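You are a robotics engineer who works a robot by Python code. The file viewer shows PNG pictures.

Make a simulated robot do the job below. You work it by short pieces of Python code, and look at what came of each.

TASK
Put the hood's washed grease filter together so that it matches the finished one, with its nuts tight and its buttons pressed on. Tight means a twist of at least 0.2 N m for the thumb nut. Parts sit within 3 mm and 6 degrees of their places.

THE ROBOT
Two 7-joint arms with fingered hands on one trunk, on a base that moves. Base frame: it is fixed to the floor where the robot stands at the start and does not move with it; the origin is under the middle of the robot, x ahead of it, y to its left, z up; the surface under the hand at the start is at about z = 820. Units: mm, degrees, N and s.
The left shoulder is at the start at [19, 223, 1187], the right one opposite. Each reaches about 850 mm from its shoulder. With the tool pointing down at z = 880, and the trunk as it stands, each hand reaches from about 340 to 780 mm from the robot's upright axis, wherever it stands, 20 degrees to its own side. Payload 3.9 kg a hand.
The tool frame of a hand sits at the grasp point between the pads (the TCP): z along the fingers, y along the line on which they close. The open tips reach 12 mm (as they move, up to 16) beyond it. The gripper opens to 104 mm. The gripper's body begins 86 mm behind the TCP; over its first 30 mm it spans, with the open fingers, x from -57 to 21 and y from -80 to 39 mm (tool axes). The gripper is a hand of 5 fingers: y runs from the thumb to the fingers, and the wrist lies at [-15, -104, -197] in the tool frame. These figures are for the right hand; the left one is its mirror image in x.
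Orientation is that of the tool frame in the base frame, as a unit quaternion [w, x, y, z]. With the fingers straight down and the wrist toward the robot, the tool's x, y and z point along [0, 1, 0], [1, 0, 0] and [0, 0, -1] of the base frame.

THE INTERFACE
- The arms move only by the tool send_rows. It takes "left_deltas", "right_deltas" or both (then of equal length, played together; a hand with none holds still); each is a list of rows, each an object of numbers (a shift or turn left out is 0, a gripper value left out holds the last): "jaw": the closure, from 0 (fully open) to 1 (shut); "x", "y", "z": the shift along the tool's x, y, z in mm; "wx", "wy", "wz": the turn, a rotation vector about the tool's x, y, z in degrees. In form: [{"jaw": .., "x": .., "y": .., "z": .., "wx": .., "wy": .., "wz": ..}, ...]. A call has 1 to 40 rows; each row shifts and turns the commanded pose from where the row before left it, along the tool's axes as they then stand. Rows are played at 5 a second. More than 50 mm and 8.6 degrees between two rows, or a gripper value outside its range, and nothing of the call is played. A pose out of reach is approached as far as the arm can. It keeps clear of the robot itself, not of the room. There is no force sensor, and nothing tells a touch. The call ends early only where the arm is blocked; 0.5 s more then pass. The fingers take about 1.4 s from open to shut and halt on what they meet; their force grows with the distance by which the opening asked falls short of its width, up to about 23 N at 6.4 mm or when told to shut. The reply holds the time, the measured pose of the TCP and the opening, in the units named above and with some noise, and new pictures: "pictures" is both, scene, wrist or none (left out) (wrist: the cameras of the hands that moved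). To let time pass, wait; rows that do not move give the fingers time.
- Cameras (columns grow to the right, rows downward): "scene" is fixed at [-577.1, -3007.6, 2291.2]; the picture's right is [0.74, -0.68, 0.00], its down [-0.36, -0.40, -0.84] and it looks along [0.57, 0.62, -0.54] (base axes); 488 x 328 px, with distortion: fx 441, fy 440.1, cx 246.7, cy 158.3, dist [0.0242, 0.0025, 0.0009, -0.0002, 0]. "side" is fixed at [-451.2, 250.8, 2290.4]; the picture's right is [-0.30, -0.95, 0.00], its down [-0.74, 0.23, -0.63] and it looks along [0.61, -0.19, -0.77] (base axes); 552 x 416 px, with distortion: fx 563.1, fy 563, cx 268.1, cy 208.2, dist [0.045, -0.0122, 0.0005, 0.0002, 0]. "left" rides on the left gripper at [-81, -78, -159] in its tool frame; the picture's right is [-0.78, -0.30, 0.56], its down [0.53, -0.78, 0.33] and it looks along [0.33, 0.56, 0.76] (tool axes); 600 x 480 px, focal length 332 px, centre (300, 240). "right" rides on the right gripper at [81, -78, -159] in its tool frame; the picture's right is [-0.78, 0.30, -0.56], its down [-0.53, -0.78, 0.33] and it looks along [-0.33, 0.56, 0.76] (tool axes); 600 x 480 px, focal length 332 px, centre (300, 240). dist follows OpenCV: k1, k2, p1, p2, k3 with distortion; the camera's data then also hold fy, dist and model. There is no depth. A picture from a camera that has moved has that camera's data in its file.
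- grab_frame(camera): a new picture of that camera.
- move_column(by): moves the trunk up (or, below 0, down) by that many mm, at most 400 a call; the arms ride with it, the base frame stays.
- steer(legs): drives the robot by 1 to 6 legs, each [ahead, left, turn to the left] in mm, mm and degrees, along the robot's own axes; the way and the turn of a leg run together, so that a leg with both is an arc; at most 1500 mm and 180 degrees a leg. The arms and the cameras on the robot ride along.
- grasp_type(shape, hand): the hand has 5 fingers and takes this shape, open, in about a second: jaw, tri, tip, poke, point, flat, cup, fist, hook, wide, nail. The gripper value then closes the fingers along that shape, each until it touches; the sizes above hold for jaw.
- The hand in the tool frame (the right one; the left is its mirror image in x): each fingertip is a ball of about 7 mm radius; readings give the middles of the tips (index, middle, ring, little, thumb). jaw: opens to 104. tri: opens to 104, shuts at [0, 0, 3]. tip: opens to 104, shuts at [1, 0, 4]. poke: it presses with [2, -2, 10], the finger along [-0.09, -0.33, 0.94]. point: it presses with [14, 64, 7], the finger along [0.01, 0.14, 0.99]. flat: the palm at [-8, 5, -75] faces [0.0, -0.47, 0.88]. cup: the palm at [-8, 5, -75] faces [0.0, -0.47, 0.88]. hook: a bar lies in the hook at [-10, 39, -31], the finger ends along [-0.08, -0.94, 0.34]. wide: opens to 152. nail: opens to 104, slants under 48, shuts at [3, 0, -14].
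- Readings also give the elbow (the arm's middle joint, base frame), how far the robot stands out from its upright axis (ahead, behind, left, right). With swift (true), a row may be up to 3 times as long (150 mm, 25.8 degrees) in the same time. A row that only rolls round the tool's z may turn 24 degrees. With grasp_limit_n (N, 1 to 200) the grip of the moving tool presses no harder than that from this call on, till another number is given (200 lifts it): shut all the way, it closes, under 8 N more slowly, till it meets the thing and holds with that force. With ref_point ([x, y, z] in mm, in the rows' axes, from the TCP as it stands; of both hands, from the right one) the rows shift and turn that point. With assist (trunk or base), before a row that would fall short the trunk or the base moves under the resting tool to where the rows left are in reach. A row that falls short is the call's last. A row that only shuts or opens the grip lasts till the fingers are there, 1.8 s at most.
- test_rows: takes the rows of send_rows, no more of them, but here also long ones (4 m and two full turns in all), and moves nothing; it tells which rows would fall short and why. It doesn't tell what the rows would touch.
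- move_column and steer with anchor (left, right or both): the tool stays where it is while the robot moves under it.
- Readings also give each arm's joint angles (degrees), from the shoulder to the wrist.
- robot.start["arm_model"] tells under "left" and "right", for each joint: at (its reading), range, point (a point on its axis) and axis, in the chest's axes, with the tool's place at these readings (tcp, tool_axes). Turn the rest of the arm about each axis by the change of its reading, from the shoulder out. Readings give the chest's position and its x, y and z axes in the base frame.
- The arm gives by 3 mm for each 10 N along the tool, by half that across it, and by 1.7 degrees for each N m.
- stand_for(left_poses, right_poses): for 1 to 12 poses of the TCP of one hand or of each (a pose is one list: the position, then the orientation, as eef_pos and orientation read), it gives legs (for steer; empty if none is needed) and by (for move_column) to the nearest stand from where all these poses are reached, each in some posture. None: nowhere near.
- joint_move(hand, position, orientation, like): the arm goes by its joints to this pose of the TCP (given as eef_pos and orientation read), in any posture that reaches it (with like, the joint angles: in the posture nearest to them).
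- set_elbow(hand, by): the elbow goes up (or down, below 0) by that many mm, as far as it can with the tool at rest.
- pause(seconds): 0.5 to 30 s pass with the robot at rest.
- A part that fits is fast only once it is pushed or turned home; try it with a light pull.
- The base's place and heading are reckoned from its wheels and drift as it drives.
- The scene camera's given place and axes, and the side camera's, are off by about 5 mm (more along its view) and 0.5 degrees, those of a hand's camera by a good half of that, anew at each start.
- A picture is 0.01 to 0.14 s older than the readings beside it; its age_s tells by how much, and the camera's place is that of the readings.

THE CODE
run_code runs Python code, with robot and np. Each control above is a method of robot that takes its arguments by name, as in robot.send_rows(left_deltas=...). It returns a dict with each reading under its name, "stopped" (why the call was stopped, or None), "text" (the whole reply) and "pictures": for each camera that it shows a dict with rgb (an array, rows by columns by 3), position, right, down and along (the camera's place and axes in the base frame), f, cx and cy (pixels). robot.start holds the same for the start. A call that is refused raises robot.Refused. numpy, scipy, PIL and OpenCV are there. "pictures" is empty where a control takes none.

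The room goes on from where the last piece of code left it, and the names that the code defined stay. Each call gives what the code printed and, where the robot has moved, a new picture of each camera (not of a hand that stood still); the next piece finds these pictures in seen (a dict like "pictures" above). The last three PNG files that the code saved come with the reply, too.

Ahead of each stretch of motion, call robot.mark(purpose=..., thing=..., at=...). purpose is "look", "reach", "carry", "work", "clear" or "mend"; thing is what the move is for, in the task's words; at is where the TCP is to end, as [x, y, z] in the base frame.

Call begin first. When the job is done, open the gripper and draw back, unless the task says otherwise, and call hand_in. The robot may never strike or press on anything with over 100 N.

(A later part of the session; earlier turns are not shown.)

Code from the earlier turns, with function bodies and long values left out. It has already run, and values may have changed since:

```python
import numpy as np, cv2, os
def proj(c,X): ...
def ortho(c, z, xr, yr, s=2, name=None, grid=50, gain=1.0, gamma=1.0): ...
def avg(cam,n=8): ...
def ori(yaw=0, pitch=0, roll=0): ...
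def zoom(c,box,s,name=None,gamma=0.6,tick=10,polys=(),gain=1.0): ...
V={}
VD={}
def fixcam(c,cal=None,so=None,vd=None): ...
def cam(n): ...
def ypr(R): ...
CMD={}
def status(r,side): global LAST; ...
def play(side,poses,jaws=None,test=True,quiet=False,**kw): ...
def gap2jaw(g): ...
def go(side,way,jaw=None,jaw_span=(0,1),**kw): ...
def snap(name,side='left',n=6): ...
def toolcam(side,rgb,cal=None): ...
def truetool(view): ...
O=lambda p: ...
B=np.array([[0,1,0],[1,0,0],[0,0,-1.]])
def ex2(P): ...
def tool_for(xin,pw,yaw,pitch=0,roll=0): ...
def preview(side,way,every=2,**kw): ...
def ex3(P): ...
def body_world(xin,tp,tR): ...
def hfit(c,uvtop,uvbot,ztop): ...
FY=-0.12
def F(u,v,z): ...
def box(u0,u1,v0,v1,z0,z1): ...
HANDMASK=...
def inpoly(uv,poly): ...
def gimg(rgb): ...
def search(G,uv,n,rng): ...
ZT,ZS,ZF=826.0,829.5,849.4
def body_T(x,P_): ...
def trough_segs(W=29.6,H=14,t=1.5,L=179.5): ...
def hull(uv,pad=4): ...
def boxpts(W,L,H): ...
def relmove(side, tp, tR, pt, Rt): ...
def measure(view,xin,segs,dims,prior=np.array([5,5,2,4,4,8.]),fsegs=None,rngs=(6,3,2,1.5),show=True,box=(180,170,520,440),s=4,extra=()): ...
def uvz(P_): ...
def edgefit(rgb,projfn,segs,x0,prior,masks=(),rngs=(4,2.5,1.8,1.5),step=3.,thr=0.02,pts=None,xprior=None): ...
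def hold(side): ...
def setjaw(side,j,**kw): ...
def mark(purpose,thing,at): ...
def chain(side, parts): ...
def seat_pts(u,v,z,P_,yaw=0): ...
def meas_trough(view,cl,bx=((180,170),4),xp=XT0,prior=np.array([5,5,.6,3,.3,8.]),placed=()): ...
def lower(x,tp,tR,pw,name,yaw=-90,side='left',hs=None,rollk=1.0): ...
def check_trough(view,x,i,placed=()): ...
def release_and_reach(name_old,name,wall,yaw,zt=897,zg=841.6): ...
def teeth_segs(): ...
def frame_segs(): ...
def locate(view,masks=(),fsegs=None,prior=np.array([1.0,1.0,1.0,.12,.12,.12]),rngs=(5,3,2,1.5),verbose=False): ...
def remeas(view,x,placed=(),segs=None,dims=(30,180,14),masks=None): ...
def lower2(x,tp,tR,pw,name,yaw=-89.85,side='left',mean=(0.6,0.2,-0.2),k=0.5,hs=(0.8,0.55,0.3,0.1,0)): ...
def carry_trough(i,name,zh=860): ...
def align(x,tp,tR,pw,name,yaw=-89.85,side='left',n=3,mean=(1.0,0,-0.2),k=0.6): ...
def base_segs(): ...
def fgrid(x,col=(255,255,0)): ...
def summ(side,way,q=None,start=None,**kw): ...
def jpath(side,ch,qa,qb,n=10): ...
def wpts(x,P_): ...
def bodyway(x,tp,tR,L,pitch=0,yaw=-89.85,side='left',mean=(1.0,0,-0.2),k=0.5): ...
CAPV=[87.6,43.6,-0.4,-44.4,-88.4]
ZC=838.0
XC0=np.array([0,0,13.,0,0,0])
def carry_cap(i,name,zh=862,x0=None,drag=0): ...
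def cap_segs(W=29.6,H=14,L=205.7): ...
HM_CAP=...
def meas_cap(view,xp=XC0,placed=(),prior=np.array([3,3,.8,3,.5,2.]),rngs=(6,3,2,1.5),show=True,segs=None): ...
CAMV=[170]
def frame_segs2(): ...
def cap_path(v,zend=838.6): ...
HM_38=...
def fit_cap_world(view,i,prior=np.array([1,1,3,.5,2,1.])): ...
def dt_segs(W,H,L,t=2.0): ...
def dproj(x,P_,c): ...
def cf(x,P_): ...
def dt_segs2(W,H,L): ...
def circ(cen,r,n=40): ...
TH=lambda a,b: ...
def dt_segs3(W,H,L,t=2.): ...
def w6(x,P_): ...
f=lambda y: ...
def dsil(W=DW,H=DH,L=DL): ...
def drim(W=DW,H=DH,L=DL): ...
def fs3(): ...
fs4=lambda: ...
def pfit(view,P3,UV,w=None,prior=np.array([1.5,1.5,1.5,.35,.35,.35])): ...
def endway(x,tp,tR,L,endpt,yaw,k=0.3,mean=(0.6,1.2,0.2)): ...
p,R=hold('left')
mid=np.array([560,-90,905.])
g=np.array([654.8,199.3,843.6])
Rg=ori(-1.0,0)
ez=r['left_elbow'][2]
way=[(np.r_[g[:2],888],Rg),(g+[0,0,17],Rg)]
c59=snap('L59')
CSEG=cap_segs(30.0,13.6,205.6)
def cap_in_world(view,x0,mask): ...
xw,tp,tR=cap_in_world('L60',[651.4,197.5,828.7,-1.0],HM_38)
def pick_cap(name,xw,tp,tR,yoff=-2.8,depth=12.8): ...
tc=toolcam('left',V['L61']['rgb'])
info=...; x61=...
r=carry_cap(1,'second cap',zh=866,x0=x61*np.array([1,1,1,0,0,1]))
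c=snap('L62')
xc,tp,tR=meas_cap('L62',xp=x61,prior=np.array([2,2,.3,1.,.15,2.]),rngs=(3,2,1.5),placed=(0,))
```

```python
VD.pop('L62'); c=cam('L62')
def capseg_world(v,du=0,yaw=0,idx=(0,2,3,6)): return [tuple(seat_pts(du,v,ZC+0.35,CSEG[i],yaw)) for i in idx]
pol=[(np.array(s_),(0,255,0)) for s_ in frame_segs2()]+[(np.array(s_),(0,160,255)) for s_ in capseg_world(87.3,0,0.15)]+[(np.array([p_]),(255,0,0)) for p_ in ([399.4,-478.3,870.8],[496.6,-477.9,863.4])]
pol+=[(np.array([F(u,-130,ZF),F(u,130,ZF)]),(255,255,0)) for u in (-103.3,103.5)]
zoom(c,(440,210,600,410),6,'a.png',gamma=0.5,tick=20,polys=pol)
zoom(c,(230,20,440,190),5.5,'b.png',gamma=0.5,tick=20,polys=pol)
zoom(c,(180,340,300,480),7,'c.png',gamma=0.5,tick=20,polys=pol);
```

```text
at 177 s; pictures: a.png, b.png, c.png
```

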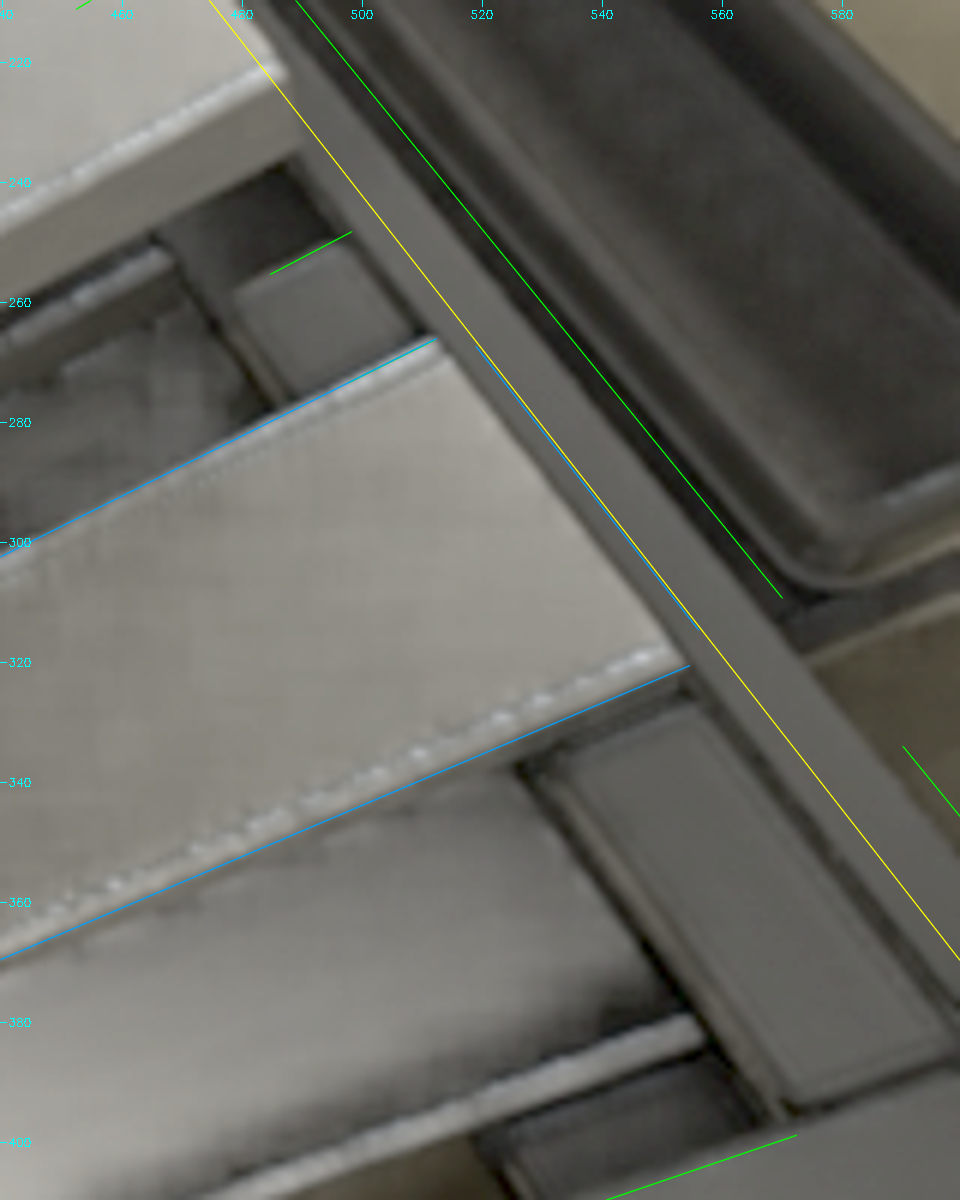

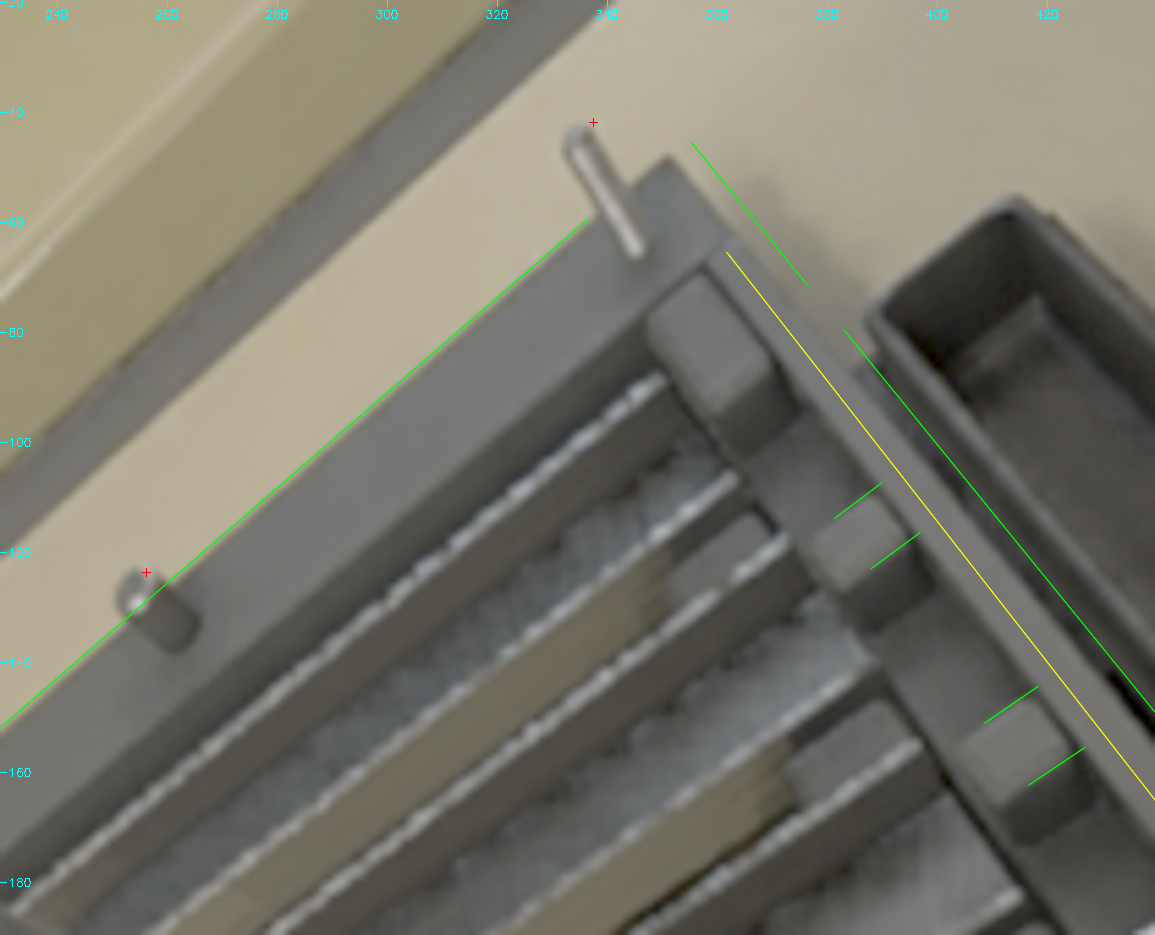

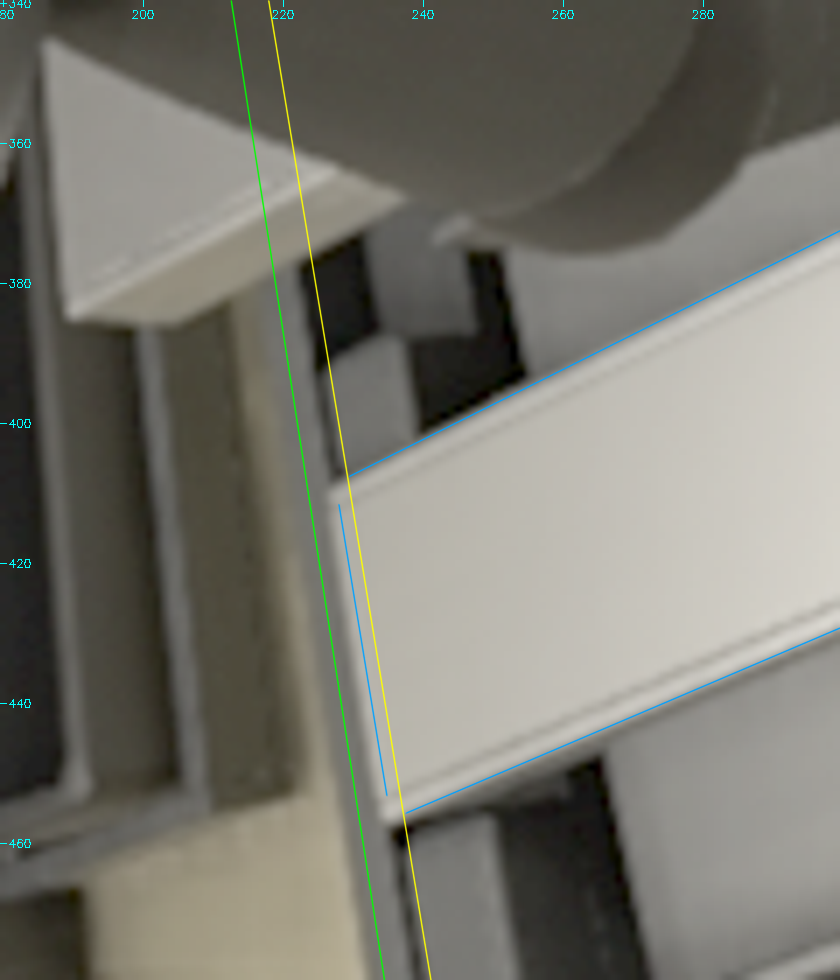

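```python
SEATED={0:(0.0,87.3,0.15)}
def locate2(view,masks=(),extra=None,prior=np.array([.45,.45,.45,.035,.035,.035]),rngs=(5,3,2,1.5)):
    side=V[view]['hand']; CAMV[0]=uvz(fixcam(V[view])['position'])[1]
    fs=frame_segs2(); n0=len(fs); xp=np.array([0,0,0,-0.2,-0.05,-0.1])
    for i,(du,v,yw) in SEATED.items(): fs+=capseg_world(v,du,yw,idx=(0,2,3))
    c0=fixcam(V[view]); inner=[hull(proj(c0,seat_pts(du,v,ZC,boxpts(16,190,14))),0) for i,(du,v,yw) in SEATED.items()]
    # teeth and far wall hidden by seated caps are left out
    keep=[k for k in range(len(fs)) if not (7<=k<n0 and any(abs(uvz(fs[k][0])[1]-(v-15))<4 or abs(uvz(fs[k][0])[1]-(v+15))<4 for du,v,yw in SEATED.values()))]
    fs=[fs[k] for k in keep]+(extra or [])
    vd,info=edgefit(V[view]['rgb'],lambda x,P_:proj(fixcam(V[view],vd=x),P_),fs,xp,prior,[HANDMASK[side]]+list(masks),rngs=rngs,step=2.5); VD[view]=vd
    tp,tR=truetool(view); print('cam',vd.round(2),[b for a,b in info],'\n tool',tp.round(1),ypr(tR).round(2),'cmd-true',(CMD[side][0]-tp).round(1)); locate2.fs=fs; return tp,tR
def meas_cap(view,xp=XC0,prior=np.array([2,2,.3,.5,.12,2.]),rngs=(4,2,1.5),show=True,name='a.png'):
    tc=toolcam('left',V[view]['rgb']); segs=CSEG[:4]+CSEG[6:]
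    x,info=edgefit(tc['rgb'],lambda x,P_:proj(tc,body_T(x,P_)),segs,xp,prior,[HANDMASK['left']],step=2,rngs=rngs); print('in hand',x.round(2),info)
    tp,tR=locate2(view,[hull(proj(tc,body_T(x,boxpts(30,206,14))))]); pw,a=body_world(x,tp,tR); print('body',uvz(pw),a.round(2))
    if show:
        pol=[(body_T(x,s_)@tR.T+tp,(255,0,0)) for s_ in segs]+[(np.array(s_),(0,255,0)) for s_ in locate2.fs]+[(np.array([F(u,-130,ZF),F(u,130,ZF)]),(255,255,0)) for u in (-103.3,)]
        zoom(cam(view),(170,30,600,480),2.8,name,gamma=0.55,polys=pol,tick=20)
    return x,tp,tR
xc,tp,tR=meas_cap('L62',xp=np.array([0.7,-1,12,0.5,0,1.2]))
```

```text
in hand [ 0.55 -2.12 10.4   2.    0.16  1.12] [(41, -0.07), (62, 0.1), (13, -0.04), (10, 0.06), (57, 0.03)]
cam [ 1.44 -0.46 -0.72 -0.26 -0.05 -0.12] [None, 0.37, 0.04, -0.19, 0.03, 0.3, -0.33, -0.33, None, None, 0.06, 0.01, 0.04, 0.07, -0.25, 0.36, -0.75] 
 tool [ 496.4 -293.2  878. ] [-8.963e+01  2.500e-01  8.000e-02] cmd-true [ 1.7  1.6 -1.4]
body [-2.200e-01  4.164e+01  8.676e+02] [-90.74   2.25   0.22]
at 177 s; pictures: a.png
```

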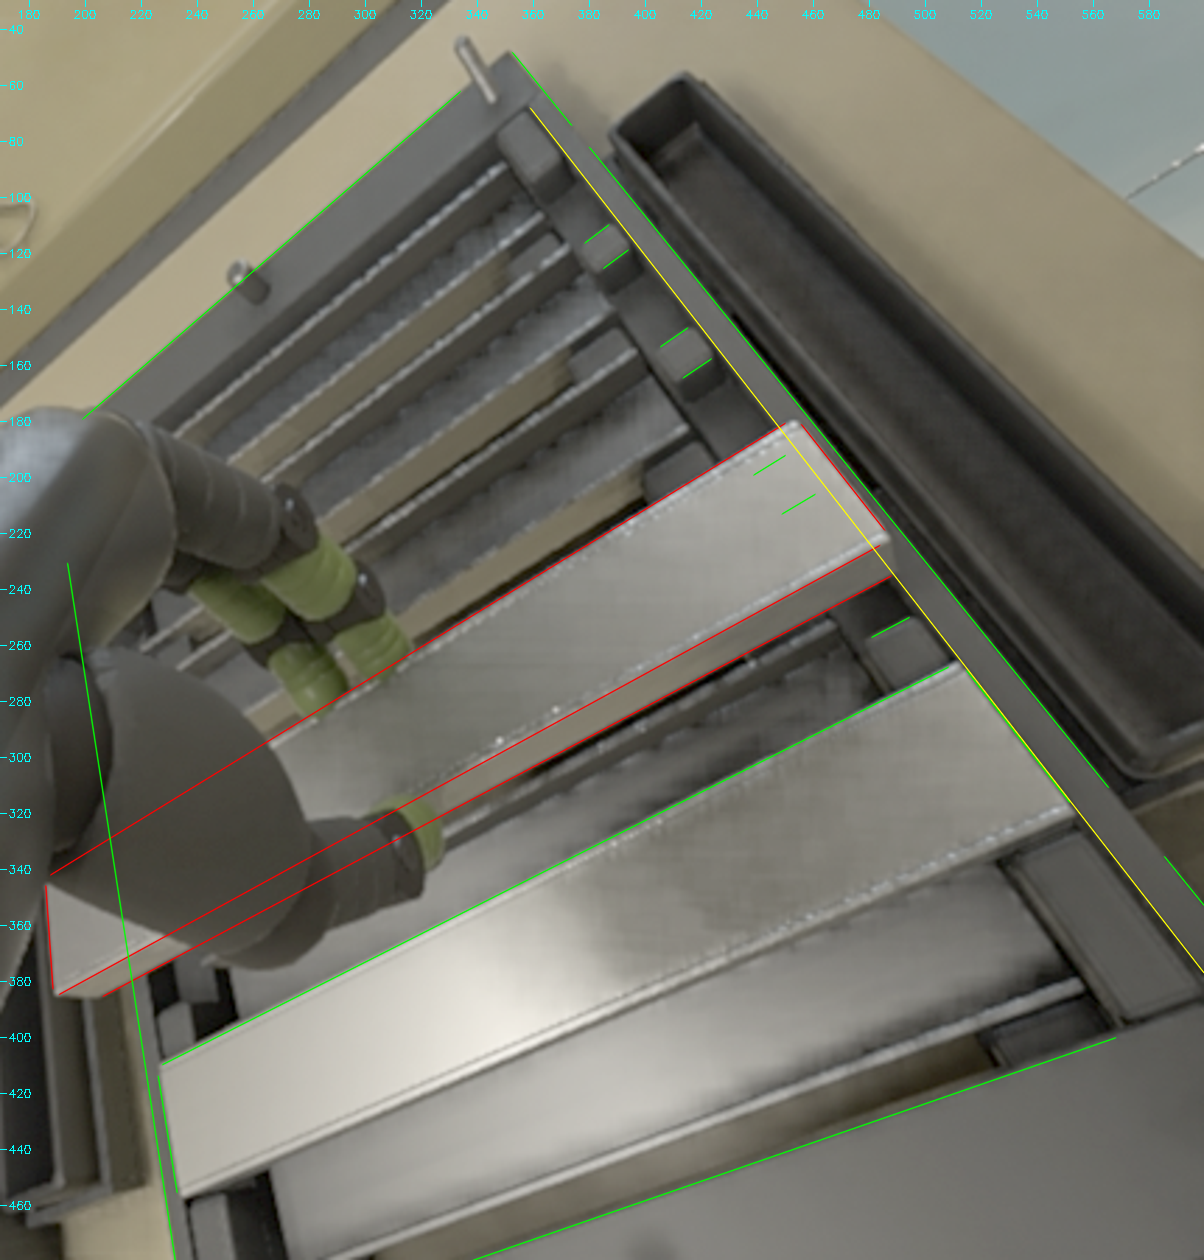

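```python
def cap_path(v,zend=844.5):
    return [(1.3,v,862,1.5),(2.5,v,856.5,3.2),(2.5,v,852.5,3.6),(2.2,v,850,3.6),(0.4,v,849.7,3.6),(-1.1,v,849.4,3.4),(-1.1,v,847,1.9),(-0.9,v,zend+0.7,0.5),(-0.4,v,zend,0)]
ps=bodyway(xc,tp,tR,cap_path(43.5,844),mean=(1.2,0.6,-0.5),k=0.4,yaw=-89.95)
mark('carry','second cap',ps[-1][0])
r=play('left',ps)
c=snap('L63')
xc2,tp,tR=meas_cap('L63',xp=xc,prior=np.array([2,2,.3,.5,.5,2.]),show=False)
zoom(cam('L63'),(170,130,560,440),3,'a.png',gamma=0.55,tick=20,polys=[(np.array(s_),(0,160,255)) for s_ in capseg_world(43.5)]);
```

```text
t 179.4 stop None | cmd [ 497.8 -289.8  853.5] [-88.7  -2.2  -0.3] | cam-tcp [ 497.2 -289.8  852.3] [-88.8   -2.22   0.22] | read [497.2, -291.4, 853.7] gap 23.5
   q [41.9, 21.6, -35.7, 87.9, 61.6, -76.4, -34.0] elbow [325.8, 52.9, 960.9] chest z 1187.1 tips [[-9.1, 18.1, 4.1], [9.0, 18.4, 2.2], [24.6, -5.5, -67.0], [36.4, -4.7, -71.1], [0.2, -21.3, 3.4]]
   !! left joints allow a turn about the tool's z of [130.0, -130.0]
in hand [ 1.08 -2.3  10.57  1.22  0.58  1.42] [(41, -0.02), (57, -0.09), (13, -0.02), (9, 0.02), (59, 0.12)]
cam [-0.52 -1.12 -1.31 -0.2  -0.05 -0.09] [None, -0.24, 0.16, -0.23, 0.09, 0.41, -0.91, None, 0.43, None, 0.2, -0.01, -0.33, -0.12, 0.16, 0.39, -0.9] 
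 tool [ 496.1 -290.6  854.1] [-89.    -2.32   0.19] cmd-true [ 1.7  0.8 -0.6]
body [2.0000e-02 4.4000e+01 8.4345e+02] [-90.42  -1.09   0.81]
at 179 s; pictures: scene, left, side, a.png
```

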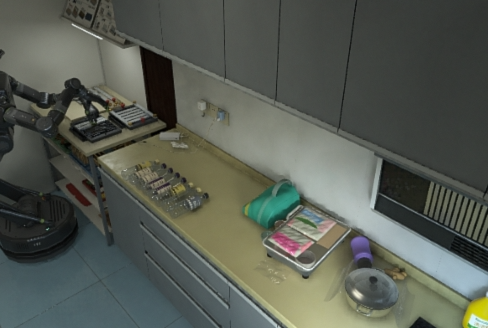

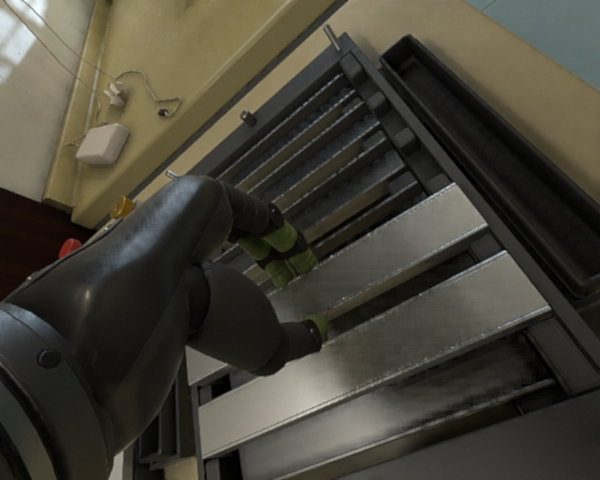

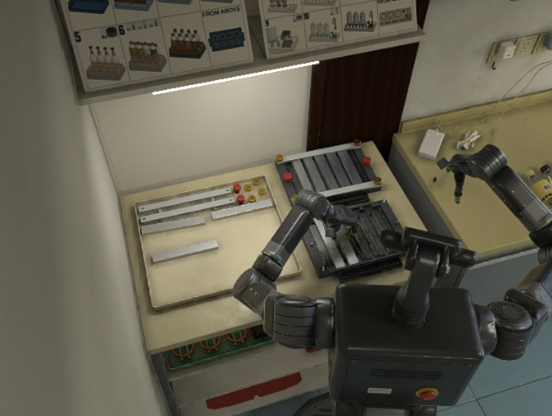

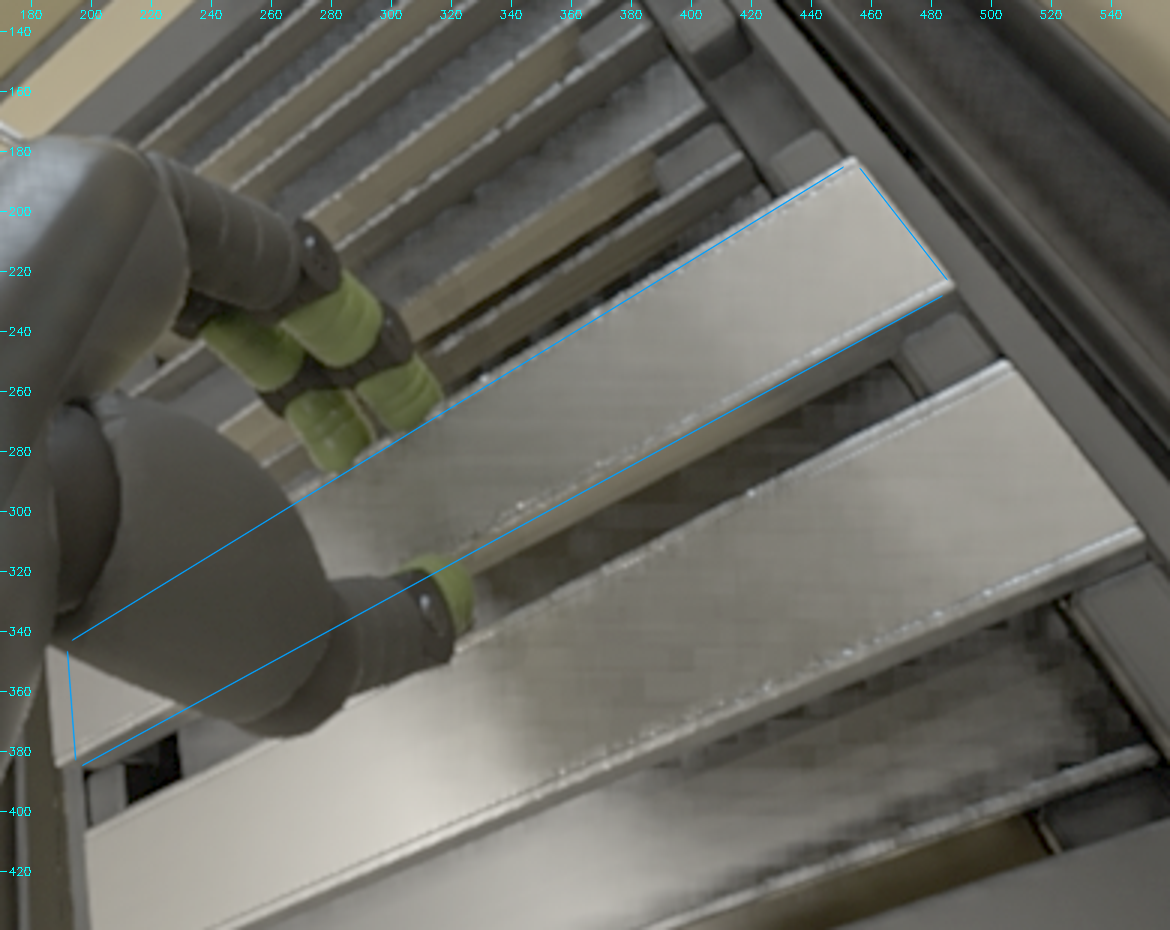

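```python
def release_cap(name,view,i):
    p,R=hold('left'); mark('clear',name,p+[0,-2,28])
    ps=[(p+[0.3,-0.8,0],R),(p+[0.3,-1.8,0],R),(p+[0.3,-2,1],R),(p+[0.3,-2,7],R),(p+[0.3,-2,17],R),(p+[0.3,-2,28],R)]
    js=[gap2jaw(33)]*4+[gap2jaw(38)]*2
    r=play('left',ps,js); c=snap(view); HANDMASK['left']=HM_38
    tp,tR=locate2(view,[hull(proj(c,seat_pts(0.3,CAPV[i],ZC,boxpts(30,206,14))),3)]); c=cam(view)
    f=lambda x,P_:proj(c,(np.array(P_,float)@B)@ori(-90+FY+x[3],x[4],x[5]).T+F(x[0],CAPV[i]+x[1],ZC+0.35+x[2]))
    x,info=edgefit(c['rgb'],f,[CSEG[0],CSEG[2],CSEG[3],CSEG[6]],np.zeros(6),np.array([1,1,2,.5,.5,.7]),[HM_38],step=2,rngs=(4,2.5,1.5)); print('cap',i,'du dv dz yaw pitch roll',x.round(2),info)
    x0,_=edgefit(c['rgb'],f,[CSEG[0],CSEG[2],CSEG[3],CSEG[6]],np.zeros(6),np.array([1,1,.02,.5,.02,.02]),[HM_38],step=2,rngs=(2.5,1.5)); print('as seated',x0.round(2),_)
    SEATED[i]=(x0[0],CAPV[i]+x0[1],x0[3])
    zoom(c,(170,130,560,440),3,'a.png',gamma=0.55,tick=20,polys=[(np.array(s_),(0,160,255)) for s_ in capseg_world(CAPV[i])])
release_cap('second cap','L64',1)
p,R=hold('left'); g=np.array([603.5+1+1.5,199.3,843.]); Rg=ori(-1.2,0)
way=[(np.r_[p[:2],897],R),(np.r_[g[:2],890],Rg),(g+[0,0,17],Rg)]; summ('left',way);
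```

```text
t 181.9 stop None | cmd [ 498.1 -291.8  881.5] [-88.7  -2.2  -0.3] | cam-tcp [ 498.5 -293.6  880.8] [-88.76  -2.17   0.21] | read [497.1, -292.5, 880.2] gap 36.6
   q [43.9, 21.0, -34.3, 89.4, 61.8, -79.9, -31.8] elbow [331.3, 45.7, 967.9] chest z 1187.2 tips [[-8.4, 27.0, 3.9], [8.7, 26.6, 4.7], [24.7, -7.0, -56.5], [36.2, -7.9, -62.1], [-0.1, -27.5, 2.7]]
   !! left joints allow a turn about the tool's z of [140.0, -120.0]
cam [ 1.44 -0.33 -1.38 -0.21 -0.05 -0.09] [None, 0.24, -0.03, -0.13, 0.12, 0.36, -0.63, None, 0.01, None, -0.06, -0.01, -0.02, 0.1, -0.15, 0.48, -0.64] 
 tool [ 496.3 -293.3  881.2] [-88.97  -2.27   0.16] cmd-true [1.8 1.5 0.2]
cap 1 du dv dz yaw pitch roll [-0.34 -0.24  0.36 -0.12 -0.15 -0.74] [(71, -0.04), (13, -0.06), (7, 0.01), (60, 0.04)]
as seated [-0.4  -0.37 -0.    0.17 -0.   -0.01] [(71, -0.26), (13, 0.14), (8, -0.65), (60, 0.18)]
rows 16 max y 268.0 end [ 207.  264. 1004.] clear wall,table,chest [42. 53. 91.] jm 34.0 err 0.0 [  4.  55.  12.  89.  47. -66.  12.]
at 182 s; pictures: scene, left, side, a.png
```

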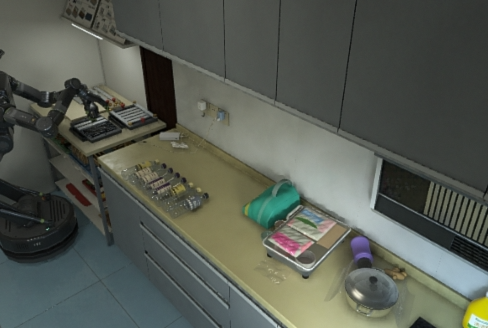

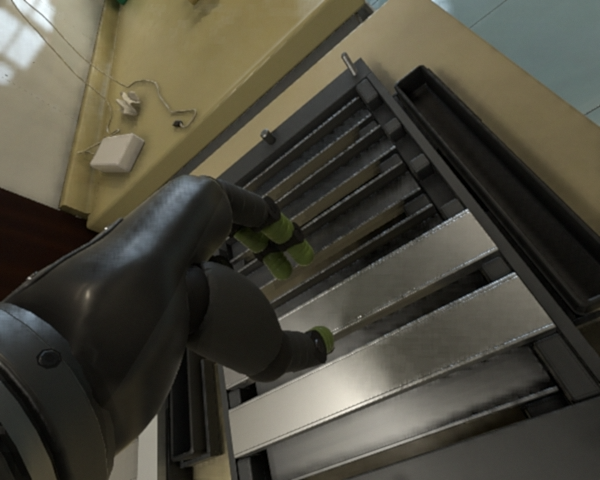

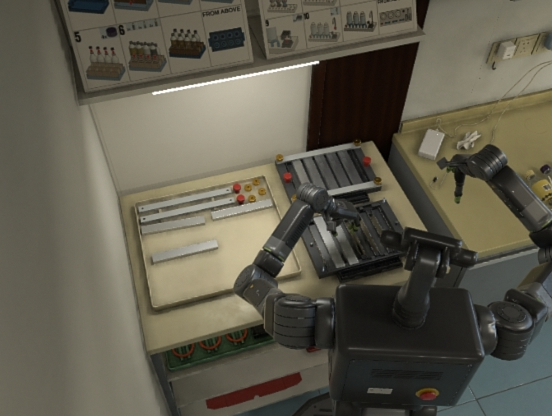

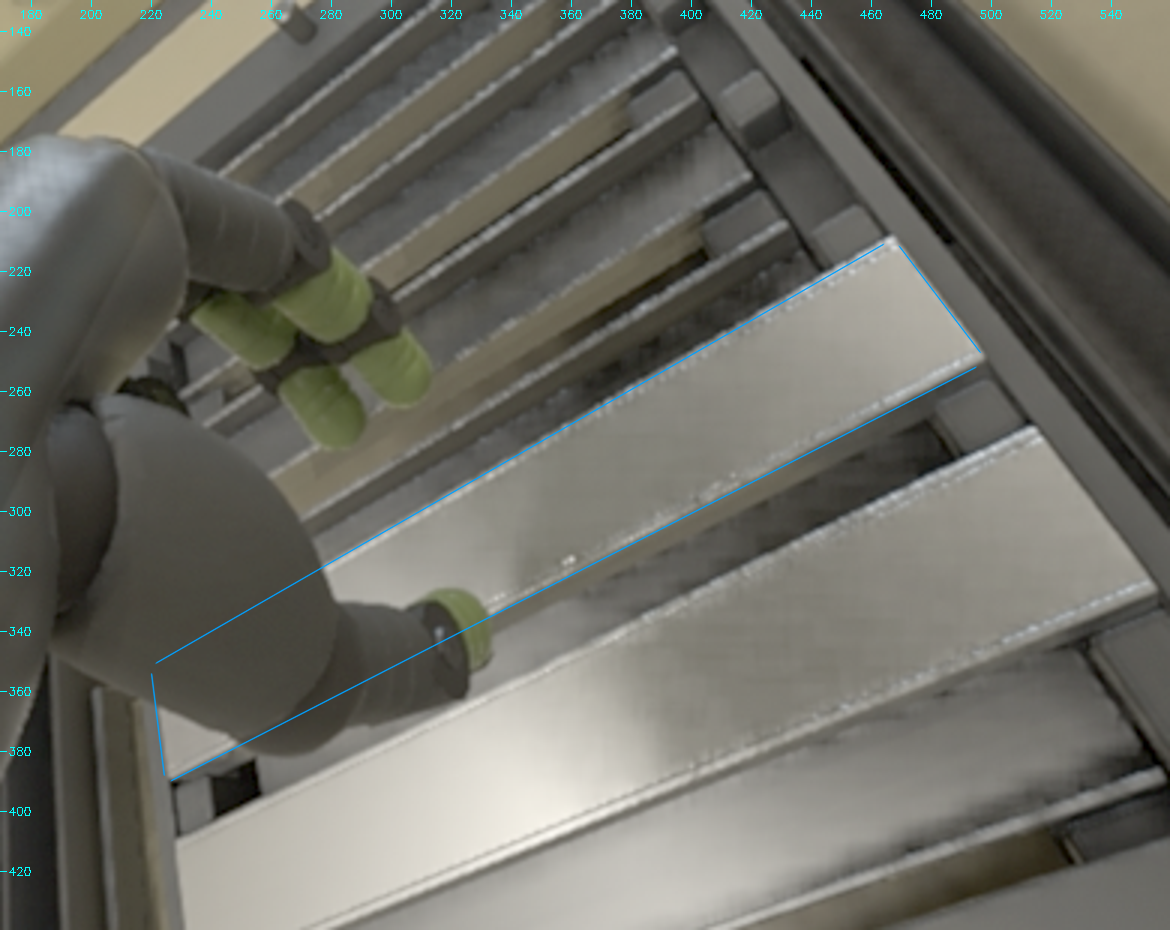

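```python
xw,_,_=cap_in_world('L60',[603.5,197,829.5,-1.1],HM_38)
g=np.r_[xw[:2]+[1.2,2.0],842.6]; Rg=ori(xw[3]-0.1,0); mark('reach','third cap',g)
r=go('left',[(np.r_[p[:2],897],R),(np.r_[g[:2],892],Rg),(g,Rg)],v0=14,v1=3,acc=8,blend=18,quiet=True); print(r['left_eef_pos'],r['left_fingertips'])
assert abs(r['left_eef_pos'][2]-842)<2.5
r=setjaw('left',1.0,grasp_limit_n=15)
def inhand(view):
    c=snap(view); HANDMASK['left']=HM_CAP; tc=toolcam('left',V[view]['rgb'])
    x,info=edgefit(tc['rgb'],lambda x,P_:proj(tc,body_T(x,P_)),CSEG[:4]+CSEG[6:],np.array([0.5,-1.5,11.5,0.5,0,1]),np.array([3,3,1,.5,.15,3.]),[HM_CAP],step=2,rngs=(6,3,2,1.5)); print(x.round(2),info)
    zoom(c,(170,150,530,420),3,'b.png',gamma=0.9,tick=20); return x
xi=inhand('L65')
assert abs(xi[2]-11.5)<2.5 and abs(r['left_finger_gap']-24.5)<2.5
r=carry_cap(2,'third cap',zh=864,x0=xi*np.array([1,1,1,0,0,1]))
c=snap('L66')
xc,tp,tR=meas_cap('L66',xp=xi)
```

```text
cap [603.03 196.9  830.08  -1.06] [(94, 0.47), (13, -0.05), (13, 0.07), (100, -0.22)] in tool [ -1.  -50.3  31. ] yaw diff -0.15
[604.4, 198.5, 841.2] [[-8.4, 27.0, 3.9], [8.7, 26.6, 4.7], [24.7, -7.0, -56.5], [36.2, -7.9, -62.1], [0.7, -26.4, 3.0]]
t 188.0 stop None | cmd [604.2 198.9 842.6] [-1.2  0.   0. ] | cam-tcp [602.9 197.9 841.3] [-1.44 -0.13 -0.02] | read [604.6, 198.5, 841.0] gap 24.1
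   q [3.6, 52.7, 12.8, 88.9, 45.1, -64.6, 10.4] elbow [205.6, 256.5, 991.1] chest z 1188.2 tips [[-9.5, 19.4, 3.5], [9.1, 20.5, 2.8], [25.5, -6.9, -60.4], [35.1, -7.6, -65.9], [0.3, -20.4, 2.4]]
   !! left joints allow a turn about the tool's z of [90.0, -150.0]
[ 1.17 -6.64  5.57  9.45 -3.3   3.02] [(39, -0.41), (47, 0.44), (13, 0.08), (7, -0.12), (60, -0.16)]
Traceback (most recent call last):
  File "code138", line 11, in <module>
    assert abs(xi[2]-11.5)<2.5 and abs(r['left_finger_gap']-24.5)<2.5
           ^^^^^^^^^^^^^^^^^^^^^^^^^^^^^^^^^^^^^^^^^^^^^^^^^^^^^^^^^^
AssertionError
at 188 s; pictures: scene, left, side, a.png, b.png
```

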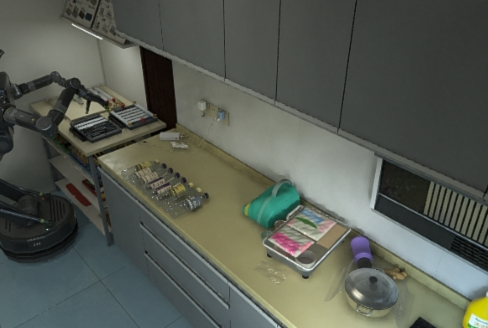

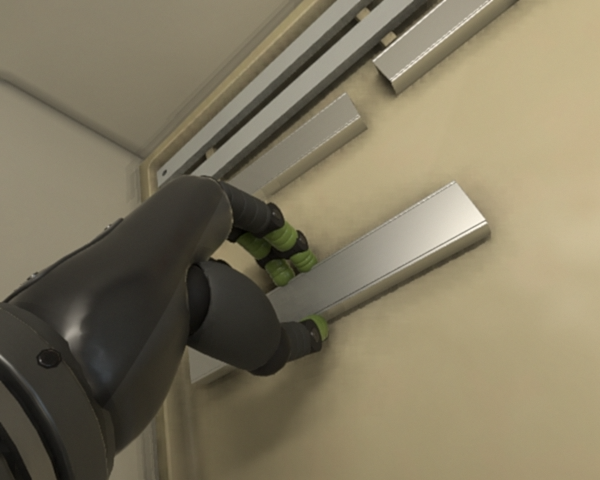

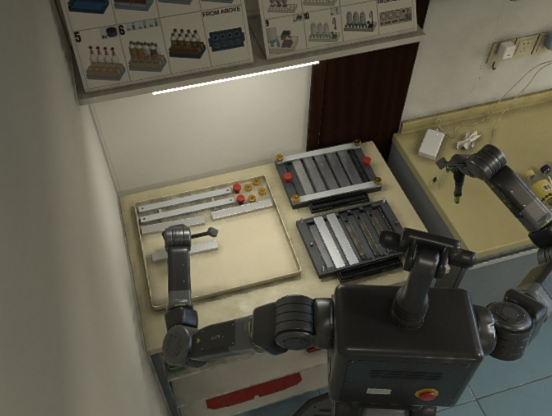

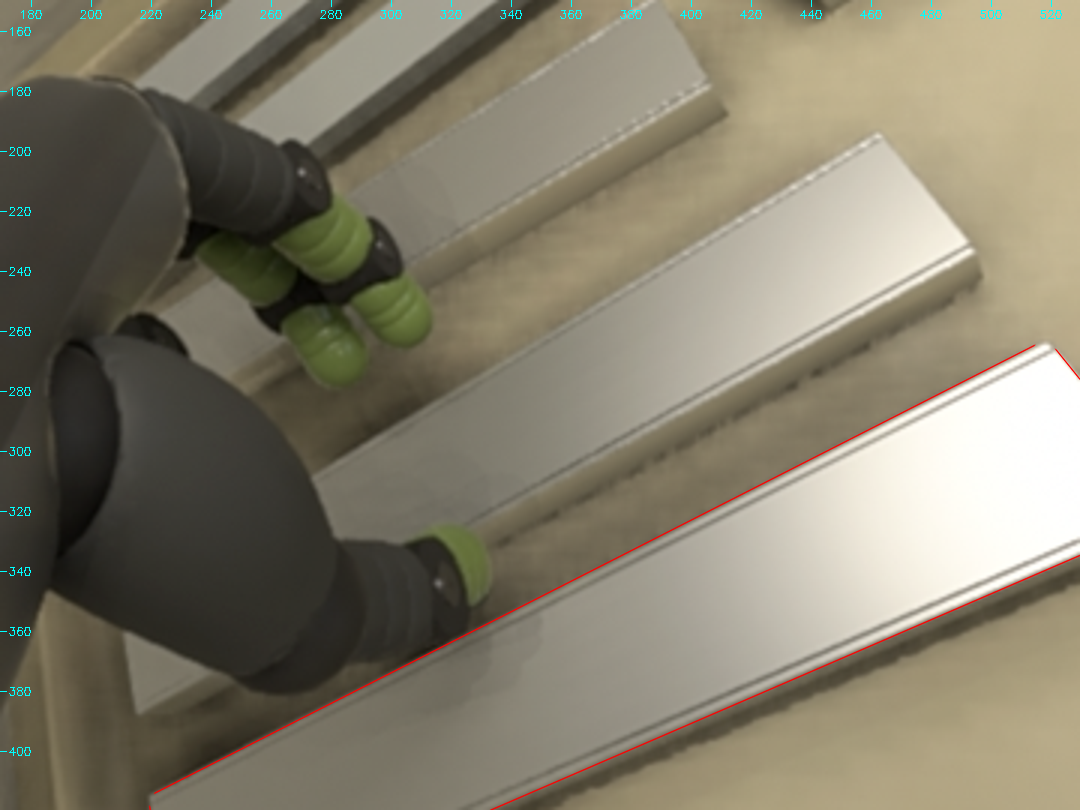

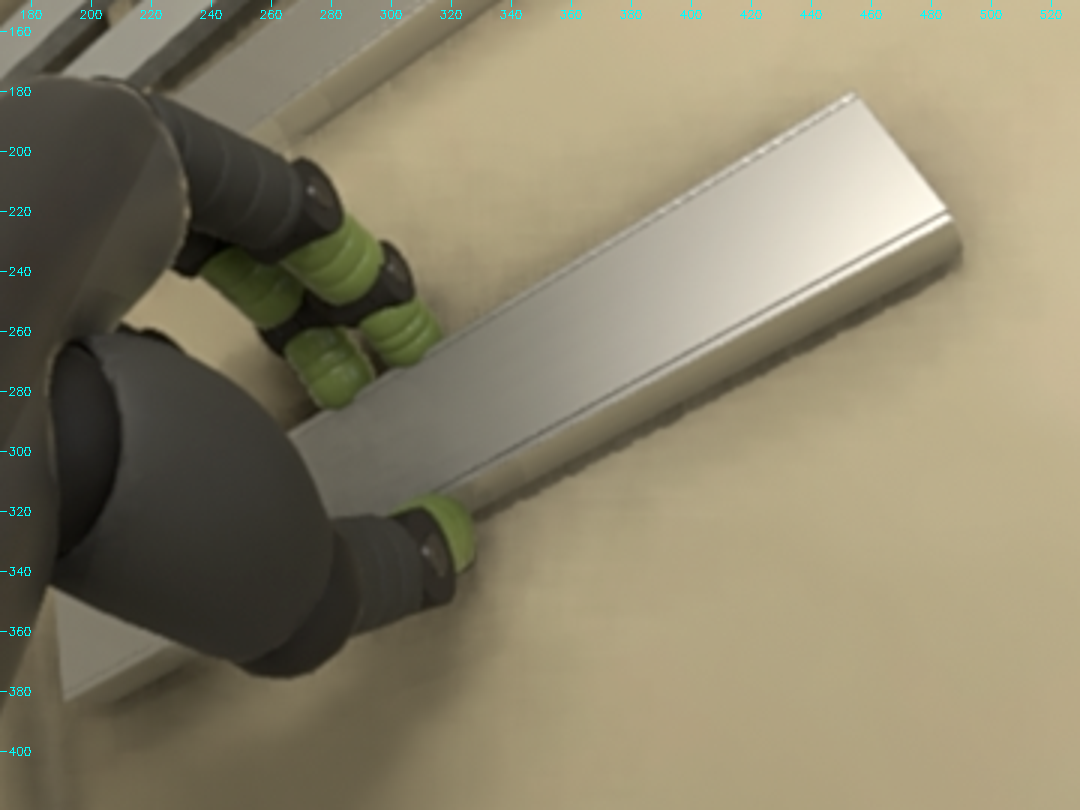

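```python
def inhand(view,new=True):
    if new: snap(view)
    c=cam(view); HANDMASK['left']=HM_CAP; tc=toolcam('left',V[view]['rgb'])
    x,info=edgefit(tc['rgb'],lambda x,P_:proj(tc,body_T(x,P_)),[CSEG[0],CSEG[2],CSEG[3],CSEG[6]],np.array([0.5,-1.5,11.3,0.5,0,1]),np.array([3,3,1,.1,.05,3.]),[HM_CAP],step=2,rngs=(4,2,1.5)); print(x.round(2),info)
    zoom(c,(170,150,530,420),3,'b.png',gamma=0.9,tick=20); return x
xi=inhand('L65',False)
assert abs(xi[2]-11.3)<2.5
r=carry_cap(2,'third cap',zh=864,x0=xi*np.array([1,1,1,0,0,1]))
c=snap('L66')
xc,tp,tR=meas_cap('L66',xp=xi)
```

```text
[ 0.58 -1.18 11.99  1.2   0.06  1.39] [(42, 0.49), (13, -0.08), (10, 0.08), (62, -0.47)]
rows 18 max y 266.0 end [343.   5. 981.] clear wall,table,chest [44. 59. 76.] jm 33.0 err 0.0 [ 49.  15. -39.  81.  59. -79. -30.]
t 193.0 stop None | cmd [ 498.4 -334.1  875.8] [-88.6   0.    0. ] | cam-tcp [ 496.9 -333.8  875.7] [-8.866e+01  4.900e-01  7.000e-02] | read [496.5, -333.5, 875.2] gap 0.2
   q [48.4, 15.6, -39.6, 82.9, 58.5, -79.0, -29.4] elbow [344.3, 8.8, 979.6] chest z 1187.9 tips [[-7.4, 4.7, 3.8], [9.3, 3.4, 3.0], [25.5, -4.4, -65.3], [37.0, -5.7, -69.7], [0.0, -0.5, 2.8]]
   !! left joints allow a turn about the tool's z of [80.0, -120.0]
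in hand [-1.36 -0.71 13.07  1.39  0.05  1.  ] [(36, 0.11), (47, -0.12), (13, 0.02), (2, -0.49), (7, -0.84)]
cam [ 1.13 -0.04 -0.32 -0.24 -0.06 -0.12] [None, None, None, -0.17, 0.03, 0.4, -0.65, 0.08, None, None, 0.25, -0.01, -0.01, 0.18, None, -0.08, 0.1, -1.01] 
 tool [ 495.4 -334.   875.4] [-8.89e+01  3.80e-01  2.00e-02] cmd-true [ 3.  -0.1  0.3]
body [-3.0800e+00 -5.6000e-01  8.6238e+02] [-8.99e+01  1.77e+00  5.00e-02]
at 193 s; pictures: scene, left, side, b.png, a.png
```

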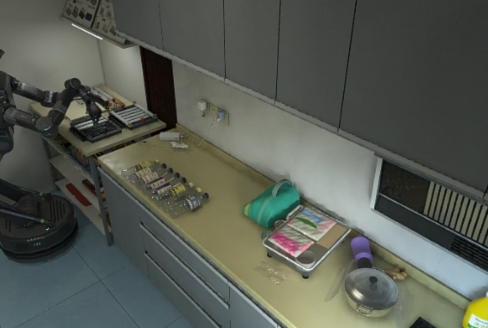

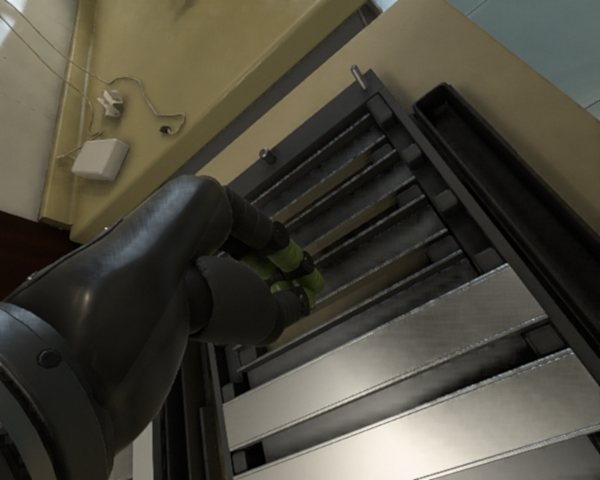

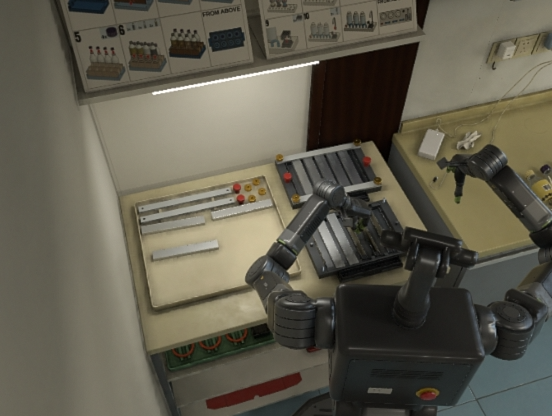

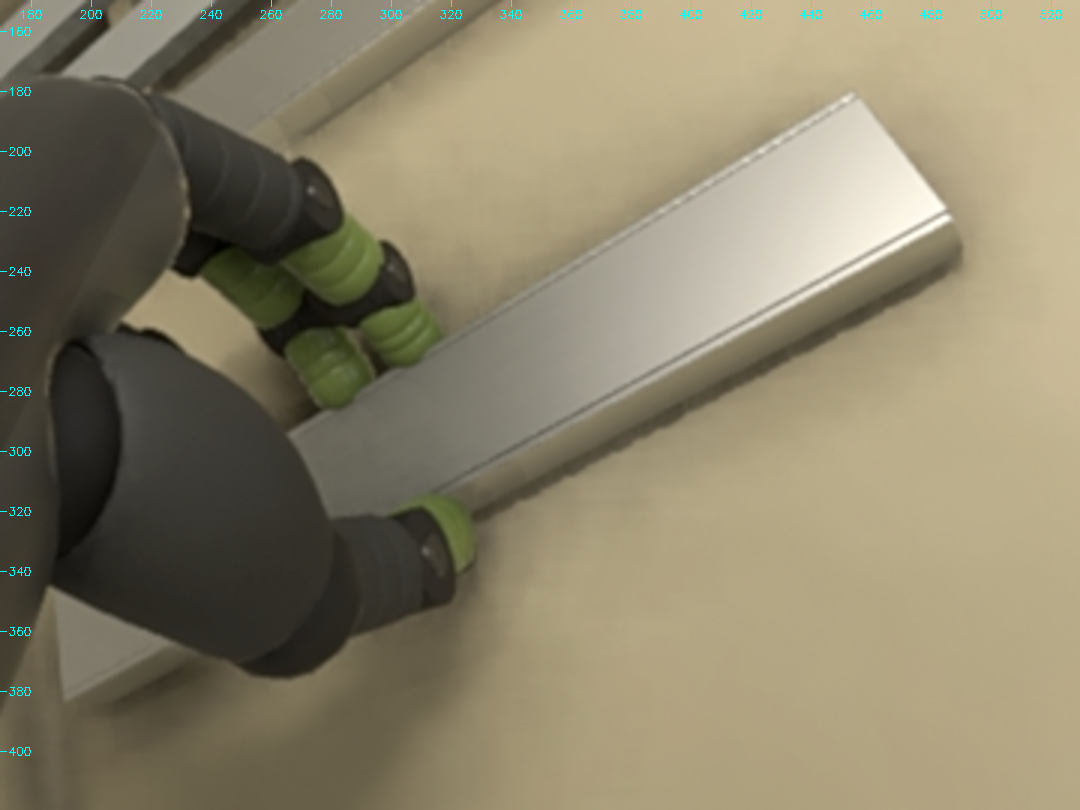

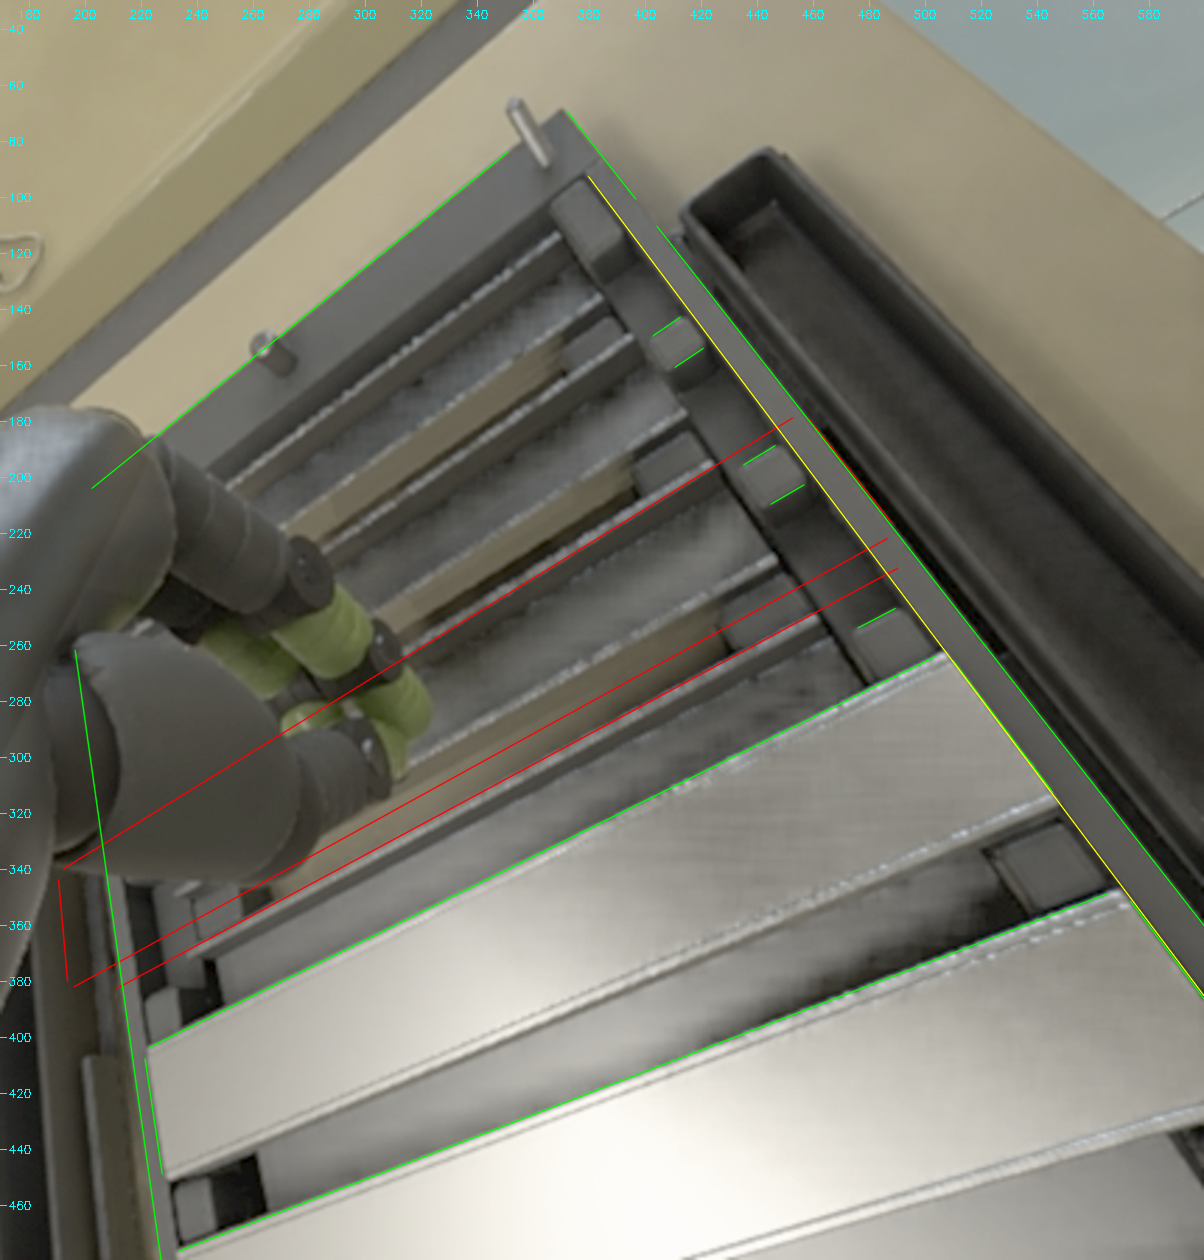

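```python
s=avg('side',12); zoom(s,(130,190,240,280),8,'b.png',gamma=0.8,tick=10)
p,R=hold('left'); g=np.array([604.2,198.9,840.3]); Rg=ori(-1.2,-1.5); mark('mend','third cap',g)
way=[(np.r_[p[:2],897],R),(np.r_[g[:2],892],Rg),(g+[0,0,21],Rg)]; summ('left',way)
r=go('left',way,jaw=gap2jaw(40),jaw_span=(0.15,0.7),v0=14,v1=6,acc=11,blend=18)
c=snap('L67'); ortho(c,842.3,(550,760),(60,330),3.5,'a.png',grid=20,gamma=0.9);
```

```text
rows 17 max y 277.0 end [ 200.  272. 1012.] clear wall,table,chest [33. 57. 78.] jm 34.0 err 0.0 [  1.  57.  12.  91.  48. -63.  14.]
t 197.4 stop None | cmd [604.2 198.9 861.3] [-1.2 -1.5 -0. ] | cam-tcp [606.  197.1 860.6] [-1.36 -1.46 -0.02] | read [606.1, 196.8, 860.1] gap 39.6
   q [2.5, 54.6, 13.7, 91.1, 46.1, -64.7, 12.2] elbow [199.4, 262.8, 1004.5] chest z 1187.5 tips [[-8.5, 27.3, 4.1], [8.6, 26.8, 4.2], [24.9, -6.7, -55.5], [37.1, -8.4, -62.3], [0.2, -27.4, 2.5]]
   !! left joints allow a turn about the tool's z of [100.0, -160.0]
at 197 s; pictures: scene, left, side, b.png, a.png
```

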